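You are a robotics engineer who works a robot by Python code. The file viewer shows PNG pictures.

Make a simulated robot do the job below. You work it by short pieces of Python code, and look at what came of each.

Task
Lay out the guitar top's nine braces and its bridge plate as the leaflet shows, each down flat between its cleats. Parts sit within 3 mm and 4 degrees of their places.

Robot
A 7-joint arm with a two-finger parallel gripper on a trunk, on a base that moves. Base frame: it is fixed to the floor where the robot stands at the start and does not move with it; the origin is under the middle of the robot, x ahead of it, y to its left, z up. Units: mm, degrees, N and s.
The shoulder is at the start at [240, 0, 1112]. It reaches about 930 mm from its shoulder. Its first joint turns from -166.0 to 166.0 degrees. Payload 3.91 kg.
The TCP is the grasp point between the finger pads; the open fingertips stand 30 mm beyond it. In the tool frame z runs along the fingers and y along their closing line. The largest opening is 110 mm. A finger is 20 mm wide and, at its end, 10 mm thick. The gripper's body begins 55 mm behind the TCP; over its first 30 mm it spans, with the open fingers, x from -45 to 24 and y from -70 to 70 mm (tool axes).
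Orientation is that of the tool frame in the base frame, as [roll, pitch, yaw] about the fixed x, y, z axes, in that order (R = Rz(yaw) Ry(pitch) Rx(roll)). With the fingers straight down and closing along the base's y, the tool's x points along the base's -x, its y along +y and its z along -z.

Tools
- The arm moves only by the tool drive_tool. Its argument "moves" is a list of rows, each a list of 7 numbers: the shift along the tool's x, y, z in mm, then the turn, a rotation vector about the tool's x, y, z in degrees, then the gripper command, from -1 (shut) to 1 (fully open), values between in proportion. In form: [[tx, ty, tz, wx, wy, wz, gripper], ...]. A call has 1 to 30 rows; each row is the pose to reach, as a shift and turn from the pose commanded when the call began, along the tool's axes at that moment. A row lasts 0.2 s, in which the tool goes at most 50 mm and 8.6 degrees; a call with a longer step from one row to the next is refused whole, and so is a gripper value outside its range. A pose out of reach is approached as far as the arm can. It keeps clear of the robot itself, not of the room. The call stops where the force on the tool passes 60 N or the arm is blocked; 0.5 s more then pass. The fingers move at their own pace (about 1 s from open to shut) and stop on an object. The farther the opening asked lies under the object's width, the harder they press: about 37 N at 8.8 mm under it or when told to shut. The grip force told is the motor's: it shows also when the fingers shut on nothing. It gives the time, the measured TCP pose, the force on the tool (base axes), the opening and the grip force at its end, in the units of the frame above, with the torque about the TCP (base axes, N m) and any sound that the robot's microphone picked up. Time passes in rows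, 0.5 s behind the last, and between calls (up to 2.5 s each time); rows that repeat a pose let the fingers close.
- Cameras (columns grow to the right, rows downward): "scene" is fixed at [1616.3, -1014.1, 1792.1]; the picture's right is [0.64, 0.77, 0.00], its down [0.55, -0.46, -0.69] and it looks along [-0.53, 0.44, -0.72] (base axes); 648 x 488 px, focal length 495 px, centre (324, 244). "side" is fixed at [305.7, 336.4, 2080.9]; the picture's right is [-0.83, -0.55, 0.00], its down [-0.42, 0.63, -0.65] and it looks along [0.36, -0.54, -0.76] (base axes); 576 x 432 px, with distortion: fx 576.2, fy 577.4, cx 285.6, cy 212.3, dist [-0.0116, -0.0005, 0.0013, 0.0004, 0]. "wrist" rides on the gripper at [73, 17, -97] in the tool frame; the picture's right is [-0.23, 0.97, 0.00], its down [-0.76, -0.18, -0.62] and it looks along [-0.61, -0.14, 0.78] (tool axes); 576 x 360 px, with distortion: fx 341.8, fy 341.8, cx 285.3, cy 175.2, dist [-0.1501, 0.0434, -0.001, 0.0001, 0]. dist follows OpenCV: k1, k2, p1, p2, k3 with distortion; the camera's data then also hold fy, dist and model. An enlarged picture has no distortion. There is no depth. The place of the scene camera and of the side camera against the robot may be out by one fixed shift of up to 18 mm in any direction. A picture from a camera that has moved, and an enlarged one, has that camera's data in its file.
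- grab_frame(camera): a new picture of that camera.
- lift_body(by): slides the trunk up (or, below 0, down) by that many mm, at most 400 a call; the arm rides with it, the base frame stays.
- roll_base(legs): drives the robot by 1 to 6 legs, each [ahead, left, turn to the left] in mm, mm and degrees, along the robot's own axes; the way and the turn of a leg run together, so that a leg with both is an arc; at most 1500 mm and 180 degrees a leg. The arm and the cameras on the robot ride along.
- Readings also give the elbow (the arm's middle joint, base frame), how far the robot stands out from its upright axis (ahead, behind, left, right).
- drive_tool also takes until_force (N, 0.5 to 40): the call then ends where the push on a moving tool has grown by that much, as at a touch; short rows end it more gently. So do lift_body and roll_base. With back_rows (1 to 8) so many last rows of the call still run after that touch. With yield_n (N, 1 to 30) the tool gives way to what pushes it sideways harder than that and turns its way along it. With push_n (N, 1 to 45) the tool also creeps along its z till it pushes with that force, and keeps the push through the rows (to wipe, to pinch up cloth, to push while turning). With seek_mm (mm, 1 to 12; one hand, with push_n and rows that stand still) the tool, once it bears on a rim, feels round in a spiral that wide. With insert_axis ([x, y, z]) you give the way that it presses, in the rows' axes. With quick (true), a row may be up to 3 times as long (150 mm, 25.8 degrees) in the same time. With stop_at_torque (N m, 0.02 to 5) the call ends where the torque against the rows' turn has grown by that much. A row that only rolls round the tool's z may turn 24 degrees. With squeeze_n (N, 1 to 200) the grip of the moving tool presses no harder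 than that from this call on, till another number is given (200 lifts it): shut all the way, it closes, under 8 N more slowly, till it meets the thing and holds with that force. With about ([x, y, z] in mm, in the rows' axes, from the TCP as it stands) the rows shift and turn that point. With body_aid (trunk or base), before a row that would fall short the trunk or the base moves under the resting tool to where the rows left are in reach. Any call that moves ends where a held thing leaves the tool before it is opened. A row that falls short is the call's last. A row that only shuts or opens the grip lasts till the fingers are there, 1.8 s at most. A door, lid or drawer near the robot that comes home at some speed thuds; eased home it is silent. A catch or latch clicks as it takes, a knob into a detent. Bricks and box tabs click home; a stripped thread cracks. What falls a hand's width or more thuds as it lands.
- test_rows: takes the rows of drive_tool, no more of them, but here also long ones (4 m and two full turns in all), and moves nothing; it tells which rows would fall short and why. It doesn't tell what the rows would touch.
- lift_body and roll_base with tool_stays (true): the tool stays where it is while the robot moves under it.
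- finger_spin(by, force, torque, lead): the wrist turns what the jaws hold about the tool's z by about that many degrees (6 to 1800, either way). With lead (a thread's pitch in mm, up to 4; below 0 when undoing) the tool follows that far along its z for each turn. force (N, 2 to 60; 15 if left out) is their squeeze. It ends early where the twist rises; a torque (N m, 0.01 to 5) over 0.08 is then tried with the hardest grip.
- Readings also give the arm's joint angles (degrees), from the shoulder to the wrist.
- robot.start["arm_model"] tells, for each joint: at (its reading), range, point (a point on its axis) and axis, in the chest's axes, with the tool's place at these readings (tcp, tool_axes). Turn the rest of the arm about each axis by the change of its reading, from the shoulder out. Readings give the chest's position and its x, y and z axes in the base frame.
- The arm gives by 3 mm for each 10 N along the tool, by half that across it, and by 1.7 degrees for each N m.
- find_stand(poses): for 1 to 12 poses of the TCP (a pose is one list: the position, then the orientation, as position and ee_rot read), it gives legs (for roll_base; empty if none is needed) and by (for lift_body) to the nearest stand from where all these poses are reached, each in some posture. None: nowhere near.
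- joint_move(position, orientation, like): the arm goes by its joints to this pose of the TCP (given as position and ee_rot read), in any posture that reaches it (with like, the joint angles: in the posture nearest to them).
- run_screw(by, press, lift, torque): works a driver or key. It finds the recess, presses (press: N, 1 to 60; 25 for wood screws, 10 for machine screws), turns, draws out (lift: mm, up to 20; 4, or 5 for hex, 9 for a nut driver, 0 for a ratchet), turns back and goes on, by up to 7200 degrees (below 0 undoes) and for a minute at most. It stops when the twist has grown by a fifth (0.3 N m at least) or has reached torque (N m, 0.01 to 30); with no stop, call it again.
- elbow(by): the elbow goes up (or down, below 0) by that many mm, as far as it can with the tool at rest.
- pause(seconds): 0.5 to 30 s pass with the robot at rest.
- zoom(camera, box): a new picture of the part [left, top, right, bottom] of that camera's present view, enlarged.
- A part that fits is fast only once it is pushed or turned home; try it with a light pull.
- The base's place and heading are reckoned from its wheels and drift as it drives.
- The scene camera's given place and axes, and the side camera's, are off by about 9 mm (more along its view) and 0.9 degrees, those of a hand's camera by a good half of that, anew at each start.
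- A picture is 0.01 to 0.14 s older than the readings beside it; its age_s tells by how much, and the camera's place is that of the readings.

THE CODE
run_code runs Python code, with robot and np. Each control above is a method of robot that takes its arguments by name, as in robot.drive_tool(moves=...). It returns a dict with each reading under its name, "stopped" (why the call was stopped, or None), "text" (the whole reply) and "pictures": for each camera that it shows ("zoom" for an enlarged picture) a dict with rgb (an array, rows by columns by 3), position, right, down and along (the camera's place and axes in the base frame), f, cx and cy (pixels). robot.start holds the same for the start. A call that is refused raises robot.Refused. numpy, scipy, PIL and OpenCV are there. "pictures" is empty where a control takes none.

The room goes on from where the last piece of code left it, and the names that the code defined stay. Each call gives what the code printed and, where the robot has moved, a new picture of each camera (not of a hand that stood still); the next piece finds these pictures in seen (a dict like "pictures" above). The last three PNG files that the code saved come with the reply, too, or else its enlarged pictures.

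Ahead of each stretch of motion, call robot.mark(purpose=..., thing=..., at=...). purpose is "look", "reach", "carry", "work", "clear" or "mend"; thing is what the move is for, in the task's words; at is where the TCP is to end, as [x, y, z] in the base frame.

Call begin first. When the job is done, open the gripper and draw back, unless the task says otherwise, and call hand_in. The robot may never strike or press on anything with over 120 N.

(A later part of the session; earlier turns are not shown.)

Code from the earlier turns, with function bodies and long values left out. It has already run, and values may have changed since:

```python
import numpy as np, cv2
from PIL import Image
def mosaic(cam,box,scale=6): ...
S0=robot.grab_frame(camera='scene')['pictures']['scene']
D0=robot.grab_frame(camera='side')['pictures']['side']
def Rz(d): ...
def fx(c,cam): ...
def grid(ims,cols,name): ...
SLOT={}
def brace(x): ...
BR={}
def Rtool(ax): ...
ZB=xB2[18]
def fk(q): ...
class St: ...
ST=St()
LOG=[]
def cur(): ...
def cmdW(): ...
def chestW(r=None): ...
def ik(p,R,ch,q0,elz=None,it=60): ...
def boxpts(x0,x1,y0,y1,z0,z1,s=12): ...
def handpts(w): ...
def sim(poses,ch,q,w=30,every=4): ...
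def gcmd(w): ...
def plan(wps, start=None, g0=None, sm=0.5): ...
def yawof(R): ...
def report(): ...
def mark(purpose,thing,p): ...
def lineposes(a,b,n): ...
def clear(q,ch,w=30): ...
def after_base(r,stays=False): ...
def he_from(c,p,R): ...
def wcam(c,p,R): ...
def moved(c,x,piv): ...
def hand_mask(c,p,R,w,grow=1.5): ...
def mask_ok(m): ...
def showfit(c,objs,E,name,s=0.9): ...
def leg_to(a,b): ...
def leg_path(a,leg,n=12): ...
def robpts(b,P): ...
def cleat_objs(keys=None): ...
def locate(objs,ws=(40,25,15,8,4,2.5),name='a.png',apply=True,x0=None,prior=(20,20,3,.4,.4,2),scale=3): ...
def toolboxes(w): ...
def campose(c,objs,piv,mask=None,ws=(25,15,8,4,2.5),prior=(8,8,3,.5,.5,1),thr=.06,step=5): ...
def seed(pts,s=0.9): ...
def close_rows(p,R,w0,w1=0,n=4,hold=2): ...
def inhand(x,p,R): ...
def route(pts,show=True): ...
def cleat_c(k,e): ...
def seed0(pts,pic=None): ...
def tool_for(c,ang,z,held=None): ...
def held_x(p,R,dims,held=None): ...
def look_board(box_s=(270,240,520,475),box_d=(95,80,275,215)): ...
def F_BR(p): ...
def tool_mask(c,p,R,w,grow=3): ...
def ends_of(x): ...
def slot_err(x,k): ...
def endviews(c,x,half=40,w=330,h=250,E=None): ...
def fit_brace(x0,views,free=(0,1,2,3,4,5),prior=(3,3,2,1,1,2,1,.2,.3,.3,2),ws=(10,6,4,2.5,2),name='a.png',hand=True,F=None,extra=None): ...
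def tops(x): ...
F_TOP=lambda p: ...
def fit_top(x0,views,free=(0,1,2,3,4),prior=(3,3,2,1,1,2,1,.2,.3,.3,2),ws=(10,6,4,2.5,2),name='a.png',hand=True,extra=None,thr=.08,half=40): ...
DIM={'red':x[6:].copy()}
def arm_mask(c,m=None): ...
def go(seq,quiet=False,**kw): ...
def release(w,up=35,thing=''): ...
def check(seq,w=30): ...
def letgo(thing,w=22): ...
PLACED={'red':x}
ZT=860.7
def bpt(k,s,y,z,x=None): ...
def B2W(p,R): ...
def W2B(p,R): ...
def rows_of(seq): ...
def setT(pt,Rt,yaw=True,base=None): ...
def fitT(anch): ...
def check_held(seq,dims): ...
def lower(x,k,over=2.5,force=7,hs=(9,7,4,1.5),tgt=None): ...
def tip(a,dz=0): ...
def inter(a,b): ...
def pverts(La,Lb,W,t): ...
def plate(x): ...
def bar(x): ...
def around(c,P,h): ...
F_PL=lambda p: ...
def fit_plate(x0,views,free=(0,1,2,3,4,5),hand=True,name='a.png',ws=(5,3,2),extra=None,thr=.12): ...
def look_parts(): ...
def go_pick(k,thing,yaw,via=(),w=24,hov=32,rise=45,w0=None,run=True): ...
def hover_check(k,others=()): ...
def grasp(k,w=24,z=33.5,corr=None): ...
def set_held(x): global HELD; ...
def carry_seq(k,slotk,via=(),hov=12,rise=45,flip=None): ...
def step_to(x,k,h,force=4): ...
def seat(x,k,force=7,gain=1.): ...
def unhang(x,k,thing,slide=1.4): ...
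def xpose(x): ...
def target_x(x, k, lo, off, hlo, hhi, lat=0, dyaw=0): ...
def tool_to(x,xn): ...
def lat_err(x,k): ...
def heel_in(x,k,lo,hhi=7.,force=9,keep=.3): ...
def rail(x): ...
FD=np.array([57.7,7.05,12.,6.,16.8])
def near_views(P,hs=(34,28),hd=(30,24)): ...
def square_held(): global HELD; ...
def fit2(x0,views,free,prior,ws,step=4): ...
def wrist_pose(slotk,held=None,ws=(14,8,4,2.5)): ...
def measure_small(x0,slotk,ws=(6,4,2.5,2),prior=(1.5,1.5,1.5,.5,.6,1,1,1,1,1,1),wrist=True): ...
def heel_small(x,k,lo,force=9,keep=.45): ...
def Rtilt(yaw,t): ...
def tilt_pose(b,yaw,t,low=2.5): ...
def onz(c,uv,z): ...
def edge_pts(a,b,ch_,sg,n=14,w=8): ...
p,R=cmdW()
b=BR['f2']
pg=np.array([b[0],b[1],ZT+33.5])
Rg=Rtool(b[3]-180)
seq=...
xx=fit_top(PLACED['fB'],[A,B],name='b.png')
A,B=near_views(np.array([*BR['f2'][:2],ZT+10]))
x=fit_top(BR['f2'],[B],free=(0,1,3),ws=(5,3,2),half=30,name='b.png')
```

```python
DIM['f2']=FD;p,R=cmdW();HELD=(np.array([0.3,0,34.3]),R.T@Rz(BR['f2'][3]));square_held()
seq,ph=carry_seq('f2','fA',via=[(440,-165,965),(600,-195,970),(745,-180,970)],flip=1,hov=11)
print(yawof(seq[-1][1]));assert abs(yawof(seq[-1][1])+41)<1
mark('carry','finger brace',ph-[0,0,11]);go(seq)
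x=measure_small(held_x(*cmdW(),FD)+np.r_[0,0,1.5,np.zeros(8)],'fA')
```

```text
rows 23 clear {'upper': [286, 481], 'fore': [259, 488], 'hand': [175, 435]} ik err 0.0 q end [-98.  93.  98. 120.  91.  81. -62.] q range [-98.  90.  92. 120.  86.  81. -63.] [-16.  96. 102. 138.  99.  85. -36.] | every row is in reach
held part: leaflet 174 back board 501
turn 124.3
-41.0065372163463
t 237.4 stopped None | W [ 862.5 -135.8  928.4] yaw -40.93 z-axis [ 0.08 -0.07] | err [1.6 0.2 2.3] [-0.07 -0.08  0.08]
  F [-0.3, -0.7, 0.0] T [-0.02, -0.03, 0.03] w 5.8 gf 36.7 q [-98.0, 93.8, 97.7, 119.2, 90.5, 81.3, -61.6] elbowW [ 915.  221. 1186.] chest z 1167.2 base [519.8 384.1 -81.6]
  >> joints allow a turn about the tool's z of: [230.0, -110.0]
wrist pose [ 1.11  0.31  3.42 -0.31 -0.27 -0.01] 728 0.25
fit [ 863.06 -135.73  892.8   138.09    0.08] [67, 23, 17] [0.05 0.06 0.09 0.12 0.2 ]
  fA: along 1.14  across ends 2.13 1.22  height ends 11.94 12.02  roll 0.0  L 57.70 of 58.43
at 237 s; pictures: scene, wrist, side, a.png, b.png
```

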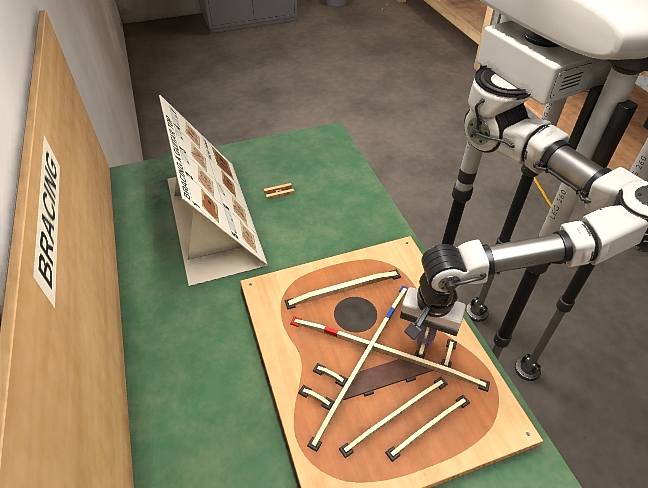

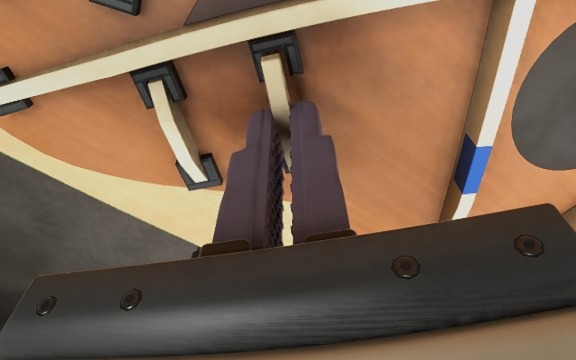

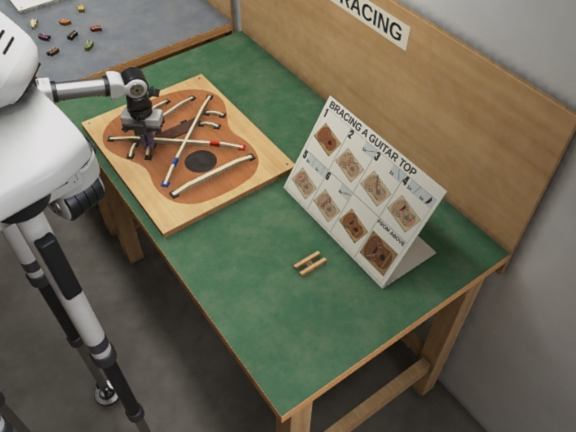

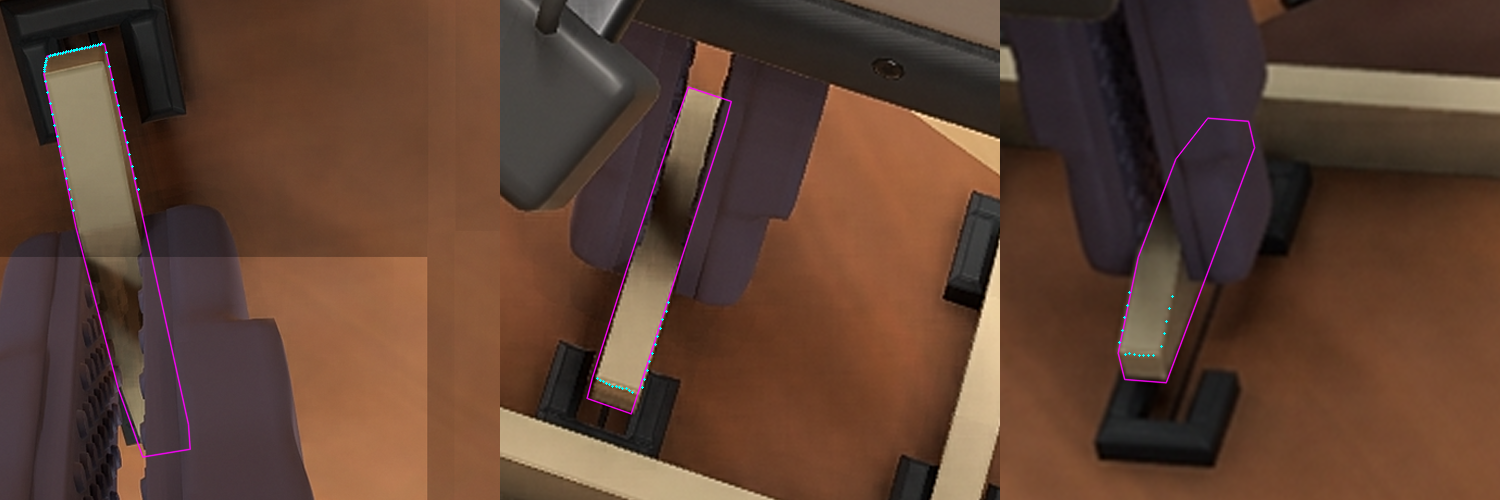

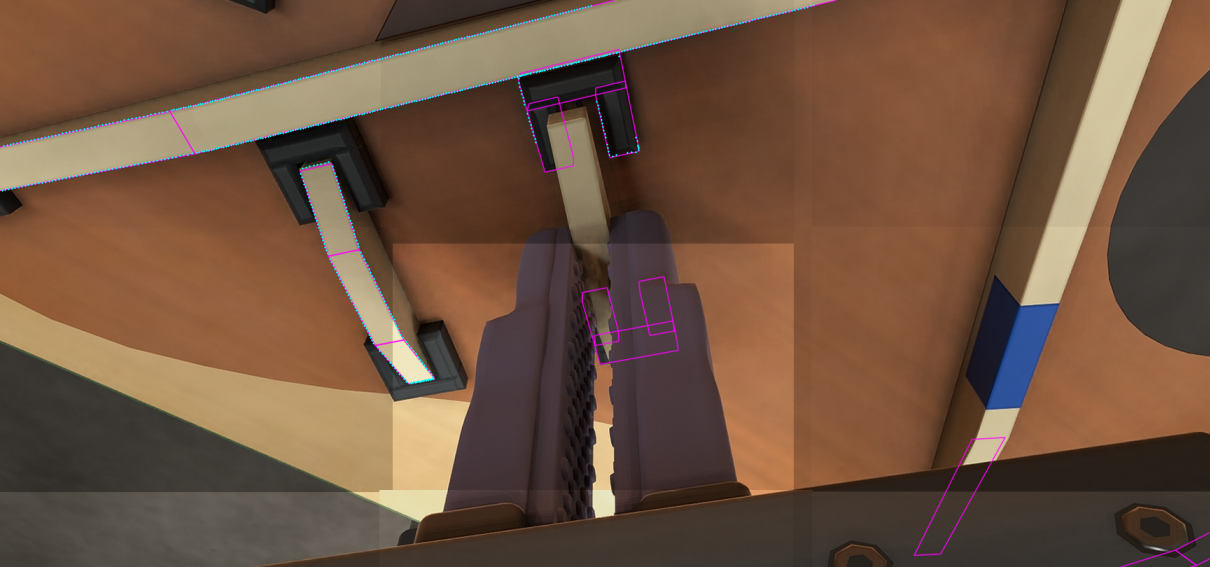

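```python
xn=heel_small(x,'fA',-1)
x=measure_small(xn,'fA',ws=(8,5,3,2),wrist=True)
```

```text
t 239.2 stopped None | W [ 860.1 -137.   915.2] yaw -40.43 z-axis [-0.15  0.13] | err [ 1.  -1.1  3.5] [0.08 0.09 0.08]
  F [0.4, 0.8, 5.1] T [0.11, 0.03, -0.01] w 5.8 gf 36.5 q [-97.6, 93.0, 99.3, 118.9, 91.7, 80.5, -62.4] elbowW [ 915.  217. 1179.] chest z 1167.4 base [519.8 384.1 -81.6]
  >> joints allow a turn about the tool's z of: [230.0, -110.0]
wrist pose [ 0.92 -0.12  4.93  0.01 -0.25 -0.01] 737 0.26
fit [ 859.78 -134.93  881.66  139.9    -0.75] [65, 10, 17] [0.11 0.1  0.19 0.13 0.5 ]
  fA: along -1.86  across ends -0.32 0.59  height ends 1.22 0.47  roll 0.0  L 57.70 of 58.43
at 239 s; pictures: scene, wrist, side, a.png, b.png
```

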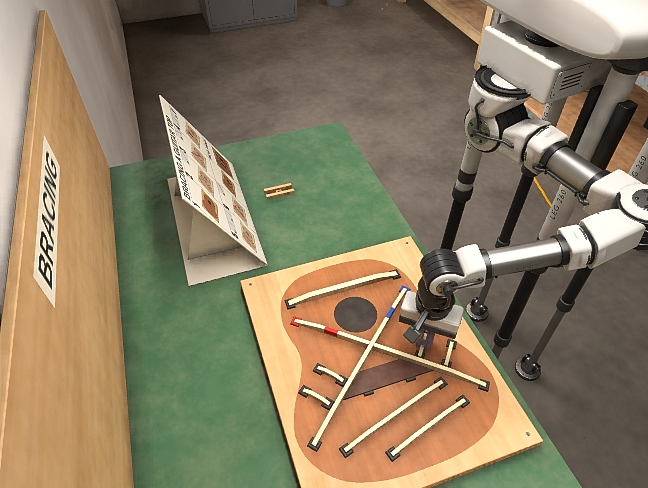

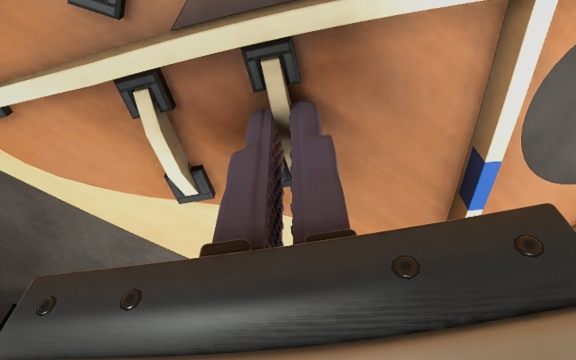

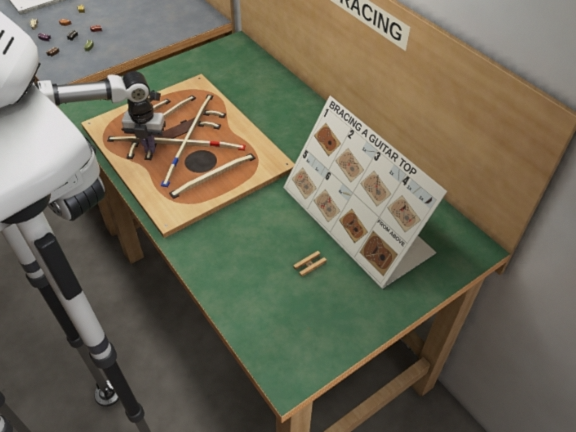

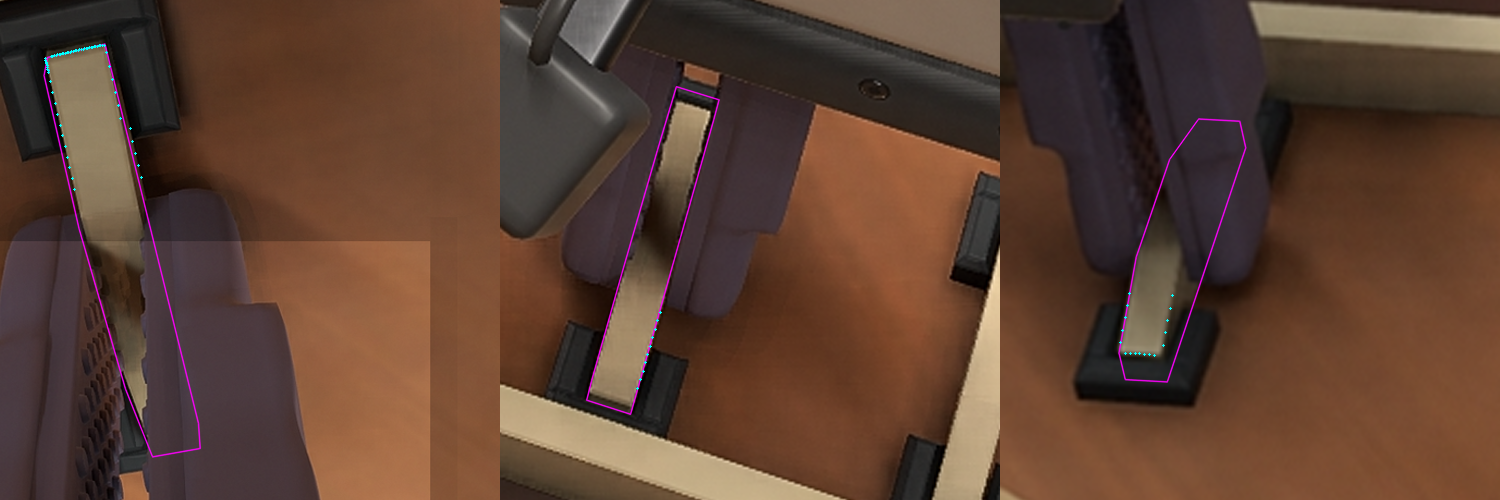

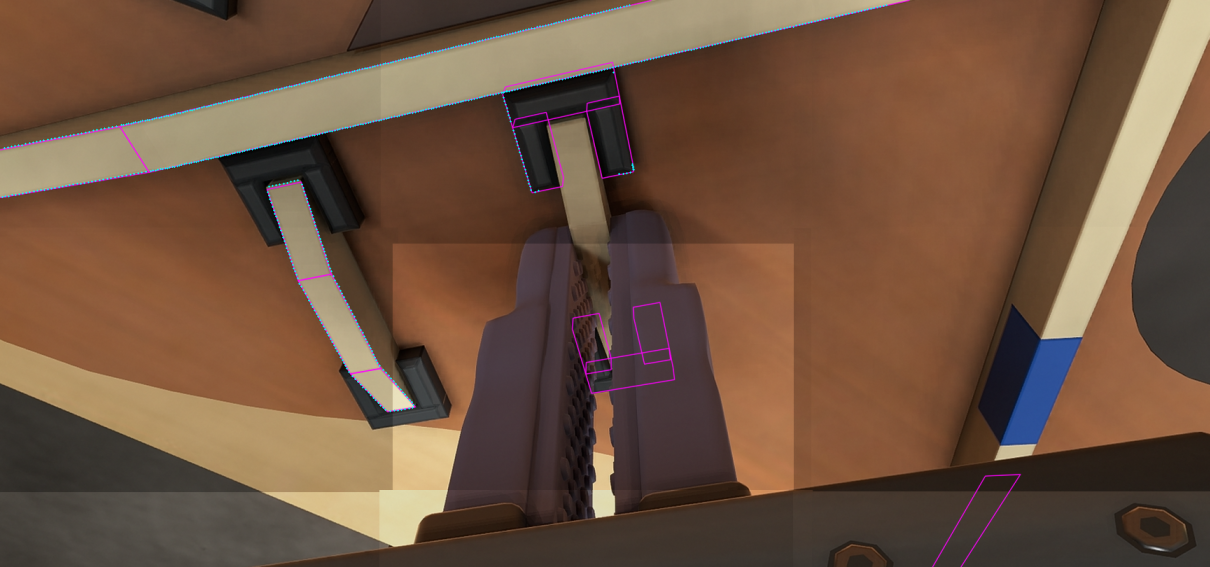

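```python
A,B=near_views(np.array([*SLOT['fA']['c'],ZB+12]))
x0=np.r_[SLOT['fA']['c'],ZB-.3,SLOT['fA']['ang']+180,0,0,FD]
x=measure_small(x0,'fA',ws=(6,4,2.5,2),wrist=False)
grid(sum([endviews(c_,x,E=None,half=30) for c_ in(A,B)],[]),4,'b.png')
```

```text
fit [ 861.31 -135.77  880.53  139.26    0.08] [16, 13] [0.25 0.17 0.12 0.17 0.58]
  fA: along -0.15  across ends 0.37 0.64  height ends -0.33 -0.25  roll 0.0  L 57.70 of 58.43
at 239 s; pictures: a.png, b.png
```

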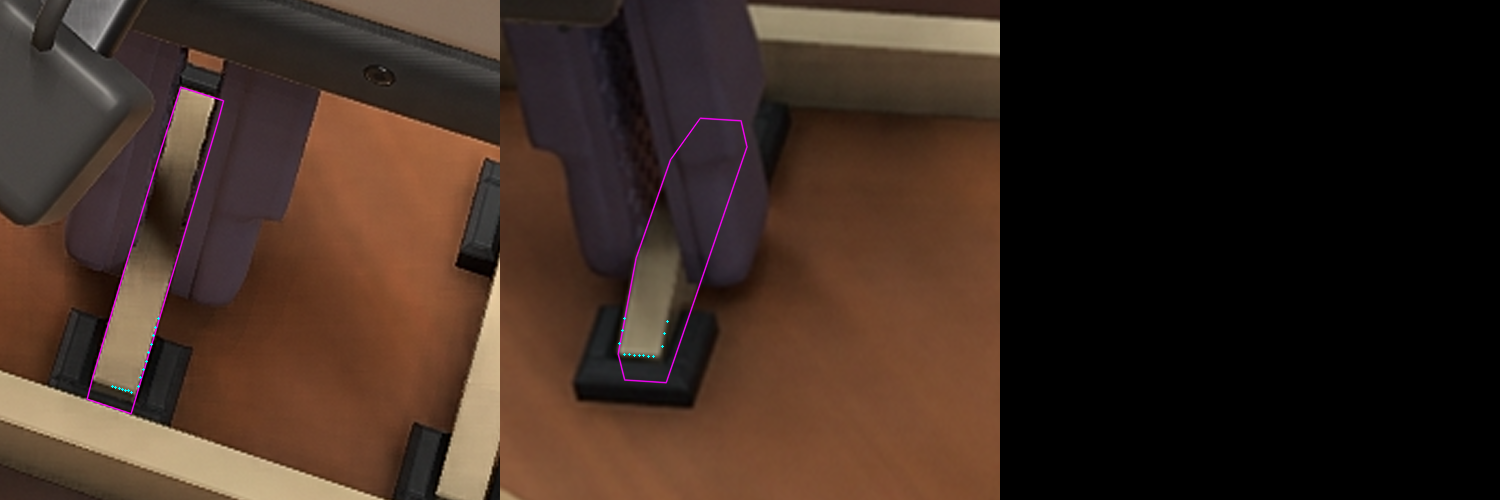

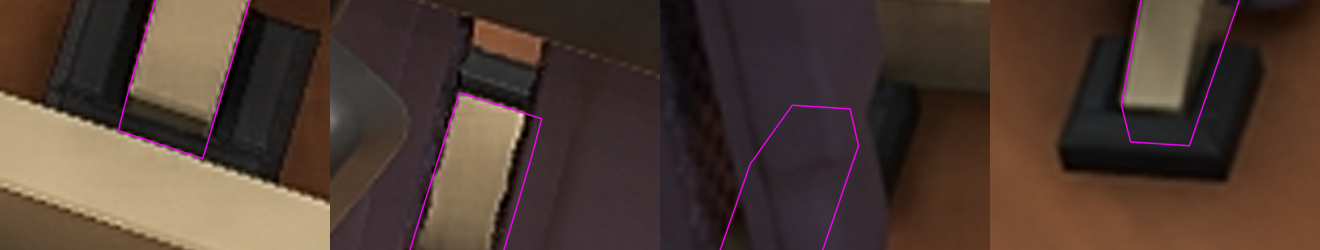

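```python
PLACED['fA']=x
cS,cD=fx(S0,'scene'),fx(D0,'side');print(cS['position'].round(),cD['position'].round())
PP=np.vstack([np.linspace(*ends_of(PLACED[k]),25) for k in PLACED if k!='plate'])+[0,0,8]
p,R=cmdW();ch=chestW();q0=np.array(ST.r['joint angles'])
for tg in[(861,-136,1030),(880,-60,1030),(900,-20,1030),(910,20,1030),(900,-40,1070),(920,40,1000)]:
    q=q0.copy()
    for P_,R_ in lineposes((p,R),(np.array(tg,float),R),6): q,e=ik(P_,R_,ch,q)
    t,Rt,pts,axs=fk(q);Wp=pts@ch[1].T+ch[0];H=handpts(40)@R.T+tg
    S_=[(H,5)]+[(np.linspace(Wp[i],Wp[j],20),48) for i,j in((1,3),(3,5))]
    o=[]
    for c_ in(cS,cD):
        D_=PP-c_['position'];D_/=np.linalg.norm(D_,axis=1)[:,None]
        o.append(round(min((np.linalg.norm(np.cross(D_[:,None],(X-c_['position'])[None]),axis=2)).min()-r_ for X,r_ in S_)))
    print(tg,q.round(),o)
```

```text
[1316. -504. 1777.] [-388.  277. 2069.]
(861, -136, 1030) [-99. 101.  86. 119.  78.  88. -61.] [-1, -4]
(880, -60, 1030) [-113.  101.   85.  125.   78.   88.  -54.] [46, -4]
(900, -20, 1030) [-120.  101.   85.  125.   78.   88.  -47.] [61, 8]
(910, 20, 1030) [-126.  101.   84.  127.   78.   88.  -42.] [95, 34]
(900, -40, 1070) [-116.  103.   80.  122.   73.   91.  -48.] [68, 35]
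(920, 40, 1000) [-129.  100.   89.  127.   81.   85.  -39.] [101, 45]
at 239 s; pictures: none, as the robot has not moved
```

```python
letgo('finger brace',18)
p,R=cmdW();tg=np.array([903,-25,1065.])
seq=plan([(p+[0,0,48],R,None,130),(tg,R,1.0,200)])
mark('clear','finger brace',tg);go(seq)
PS,PD=look_board((230,225,560,487),(70,65,300,240))
FIN={}
for k in PLACED:
    if k=='plate': continue
    FIN[k]=fit_top(PLACED[k],[PS,PD],ws=(5,3,2),name=None);slot_err(FIN[k],k)
_=showfit(PS,[],None,'b.png',.7);_=showfit(PD,[],None,'c.png',.9)
```

```text
t 243.8 stopped None | W [ 905.   -25.2 1066.6] yaw -40.53 z-axis [0.13 0.15] | err [ 2.  -0.2  1.6] [ 0.1  -0.19 -0.02]
  F [-0.6, -0.3, -0.2] T [-0.03, -0.04, -0.01] w 109.8 gf 0.1 q [-116.9, 95.9, 76.6, 122.4, 77.8, 98.2, -48.3] elbowW [ 870.  331. 1214.] chest z 1169.0 base [519.8 384.1 -81.6]
  >> joints allow a turn about the tool's z of: [220.0, -20.0]
fit [ 849.37 -214.97  880.54   49.01    0.06    0.    407.51    8.09   15.96    6.     65.5 ] 0.2 [618, 382] [0.03 0.03 0.02 0.01 0.01]
  red: along 0.52  across ends -0.25 0.15  height ends -0.07 -0.49  roll 0.0  L 407.51 of 408.41
fit [ 849.25 -260.19  880.6   -49.05   -0.01    0.    407.99    8.04   15.89    6.     59.53] 0.13 [564, 305] [0.03 0.03 0.03 0.   0.01]
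  blue: along 0.08  across ends 0.38 0.30  height ends -0.26 -0.18  roll 0.0  L 407.99 of 408.55
fit [ 667.69 -236.89  880.58  -90.04   -0.      0.    262.38   11.95   15.95    6.     50.38] 0.19 [359, 278] [0.01 0.03 0.02 0.01 0.01]
  cross: along 0.78  across ends -0.40 -0.35  height ends -0.24 -0.24  roll 0.0  L 262.38 of 263.35
fit [ 979.38 -251.27  880.62  105.27    0.01    0.    235.21    7.07   13.91    6.     48.07] 0.15 [376, 202] [0.01 0.03 0.02 0.01 0.02]
  tone1: along -0.51  across ends 0.79 0.19  height ends -0.22 -0.18  roll 0.0  L 235.21 of 236.05
fit [1020.02 -202.42  880.42  105.43   -0.06    0.    179.03    7.05   14.32    6.     50.84] 0.16 [293, 157] [0.02 0.05 0.03 0.01 0.04]
  tone2: along -0.56  across ends 0.78 0.92  height ends -0.31 -0.50  roll 0.0  L 179.03 of 180.19
fit [ 897.47 -380.51  880.53   40.78    0.01    0.     57.7     7.05   12.      6.     16.8 ] 0.11 [104, 74] [0.03 0.03 0.04 0.07 0.13]
  fD: along 0.69  across ends -0.12 -0.32  height ends -0.28 -0.29  roll 0.0  L 57.70 of 58.46
fit [ 860.99 -339.12  880.52   40.67   -0.03    0.     57.7     7.05   12.      6.     16.8 ] 0.11 [102, 75] [0.03 0.03 0.04 0.08 0.13]
  fC: along 0.25  across ends 0.35 0.17  height ends -0.31 -0.28  roll 0.0  L 57.70 of 58.54
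fit [896.96 -94.69 880.62 138.94  -0.01   0.    57.7    7.05  12.     6.    16.8 ] 0.08 [110, 60] [0.03 0.03 0.05 0.06 0.1 ]
  fB: along -0.19  across ends 0.26 0.15  height ends -0.20 -0.20  roll 0.0  L 57.70 of 58.42
fit [ 861.26 -135.72  880.6   139.24    0.01    0.     57.7     7.05   12.      6.     16.8 ] 0.08 [108, 60] [0.04 0.03 0.05 0.06 0.1 ]
  fA: along -0.23  across ends 0.39 0.64  height ends -0.22 -0.21  roll 0.0  L 57.70 of 58.43
at 244 s; pictures: scene, wrist, side, b.png, c.png
```

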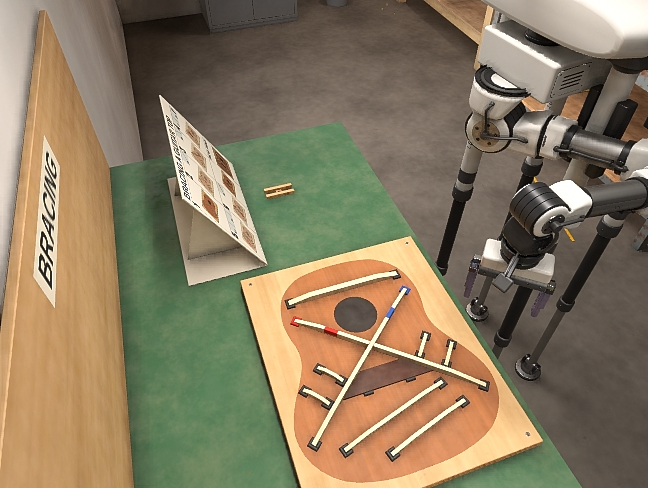

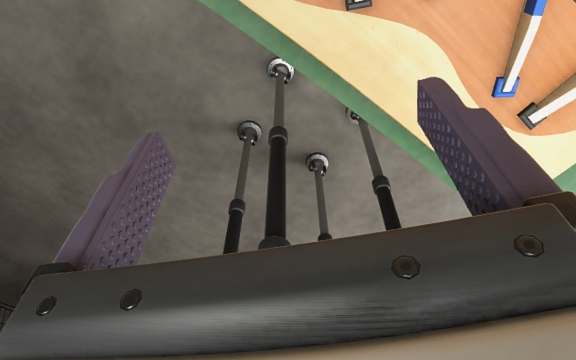

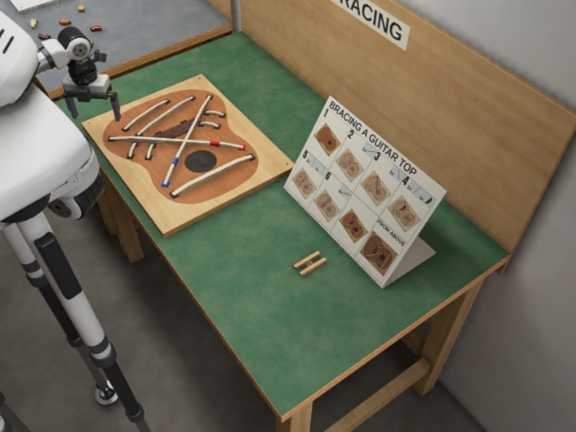

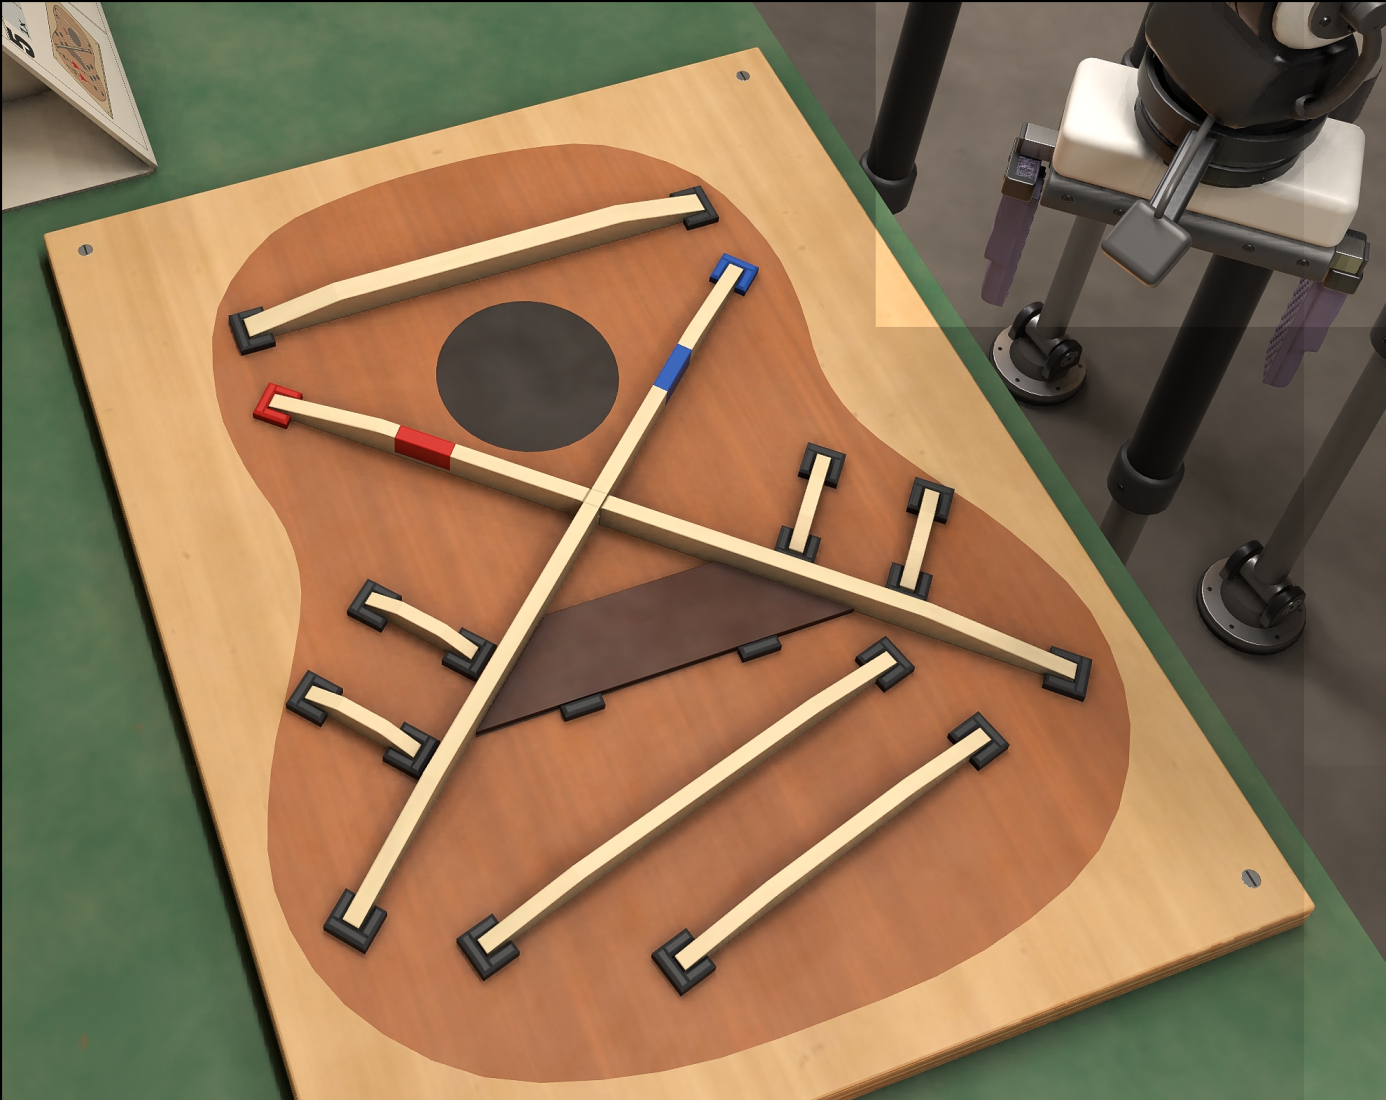

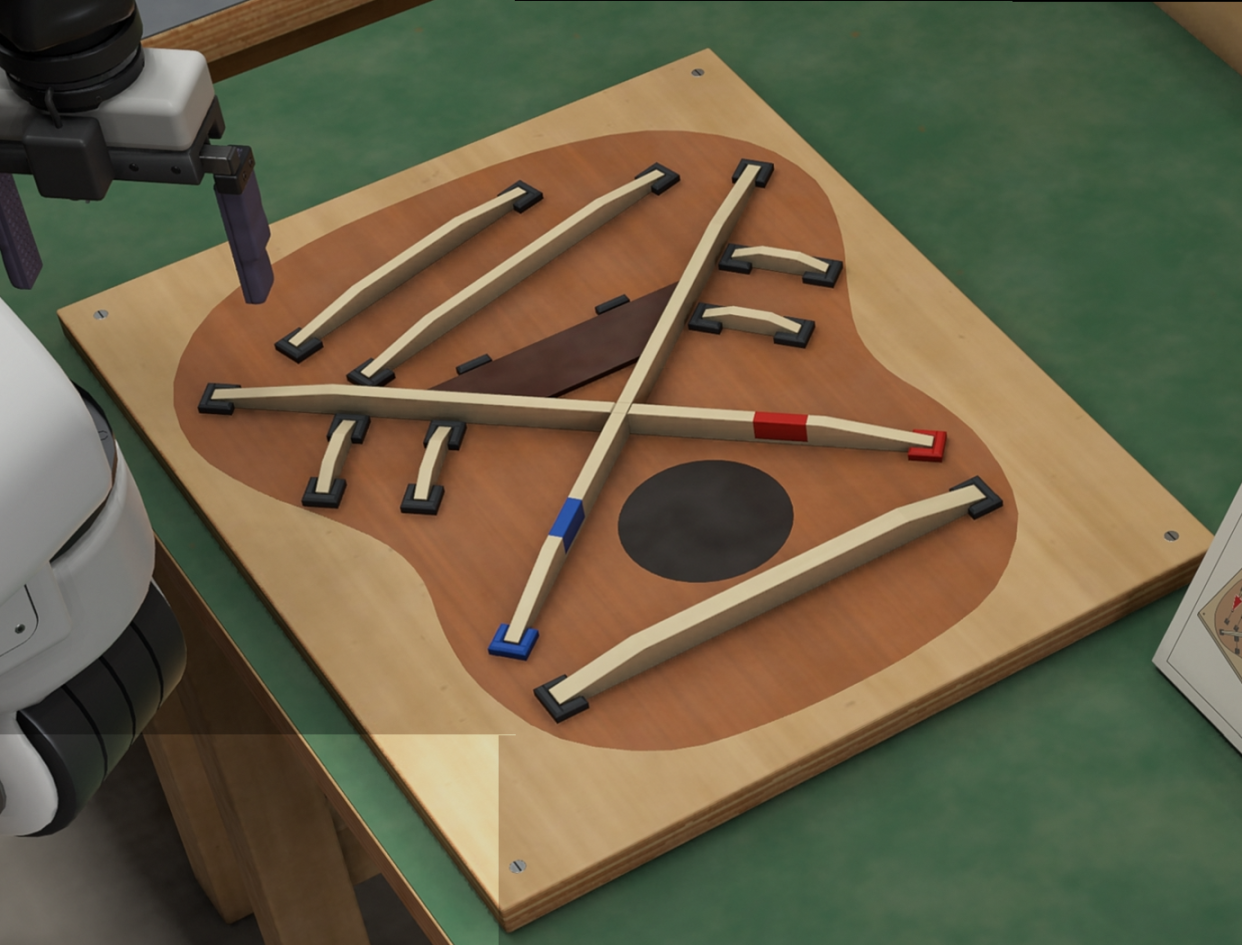

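```python
xp=fit_plate(PLACED['plate'],[PS,PD],extra=[brace(FIN[k])[0] for k in('red','blue')],name='a.png')
ML_=mosaic('side',[280,90,455,295]);Image.fromarray(ML_['rgb']).save('b.png')
n1=robot.grab_frame(camera='scene')['pictures']['scene']['rgb'];n2=robot.grab_frame(camera='side')['pictures']['side']['rgb']
s1=robot.start['pictures']['scene']['rgb'];s2=robot.start['pictures']['side']['rgb']
f_=lambda a:cv2.resize(a,(648,488))
Image.fromarray(np.vstack([np.hstack([f_(s1),f_(n1)]),np.hstack([f_(s2),f_(n2)])])).save('c.png')
print([l for t_ in LOG for l in t_.split('\n') if 'sound' in l.lower() or 'thud' in l.lower()][:10])
```

```text
[ 896.74 -237.83  880.73  -90.18    0.07   -0.71  190.84   88.33   44.59    3.95] 0.14 [199, 95] [0.02 0.21 0.04 0.02 0.04 0.1 ]
  plate off by [0.24 0.07] yaw -0.13 corner heights [-0.25 -0.47  0.14  0.24]
[]
at 244 s; pictures: a.png, b.png, c.png
```

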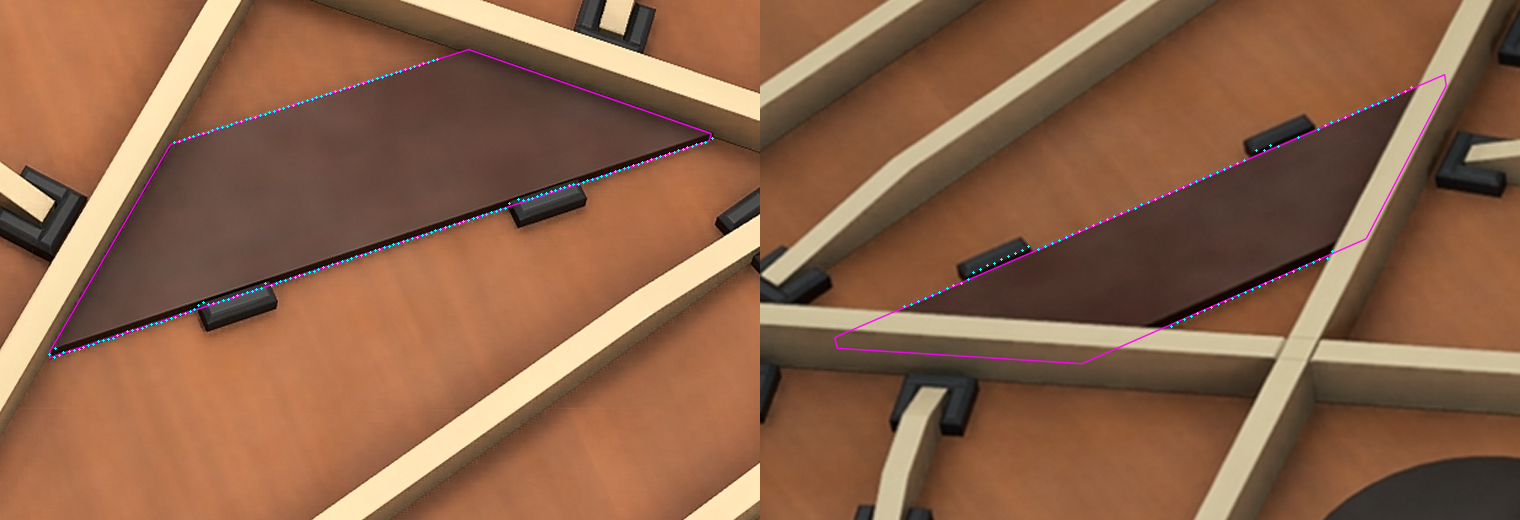

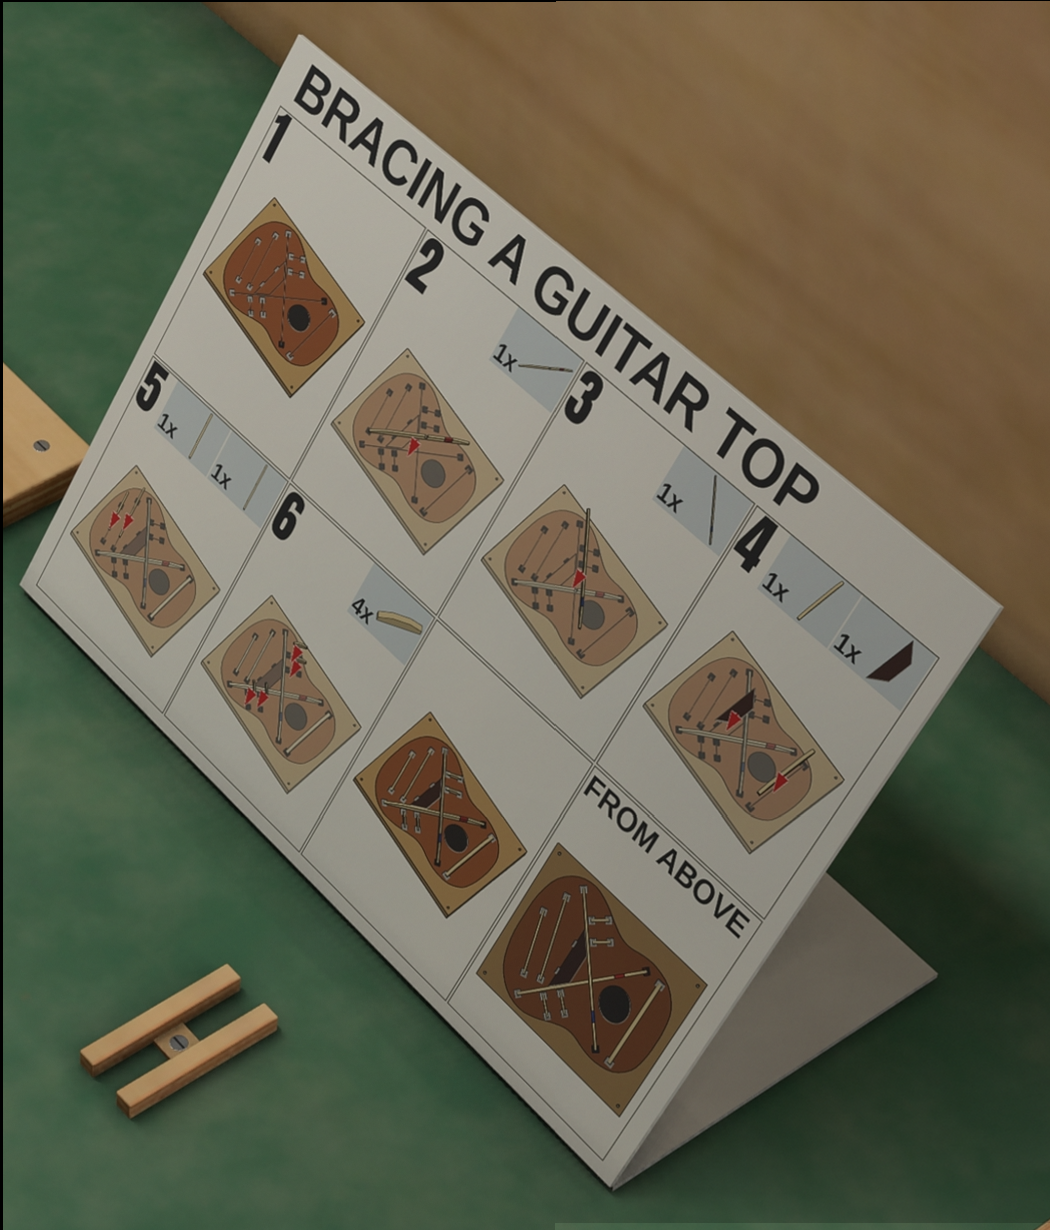

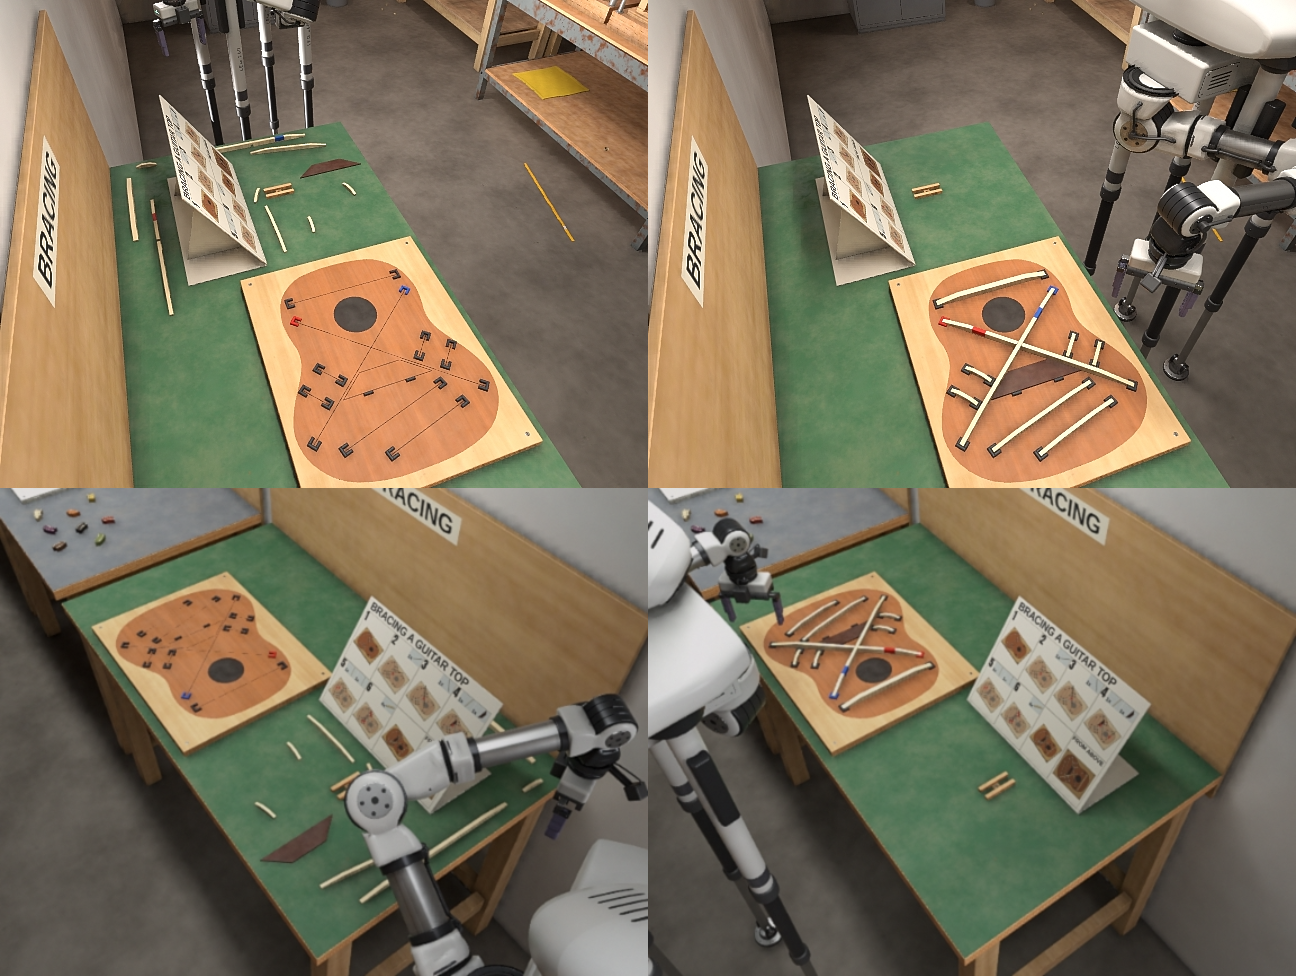

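Request:
hand_in()

```text
Handed in.
```

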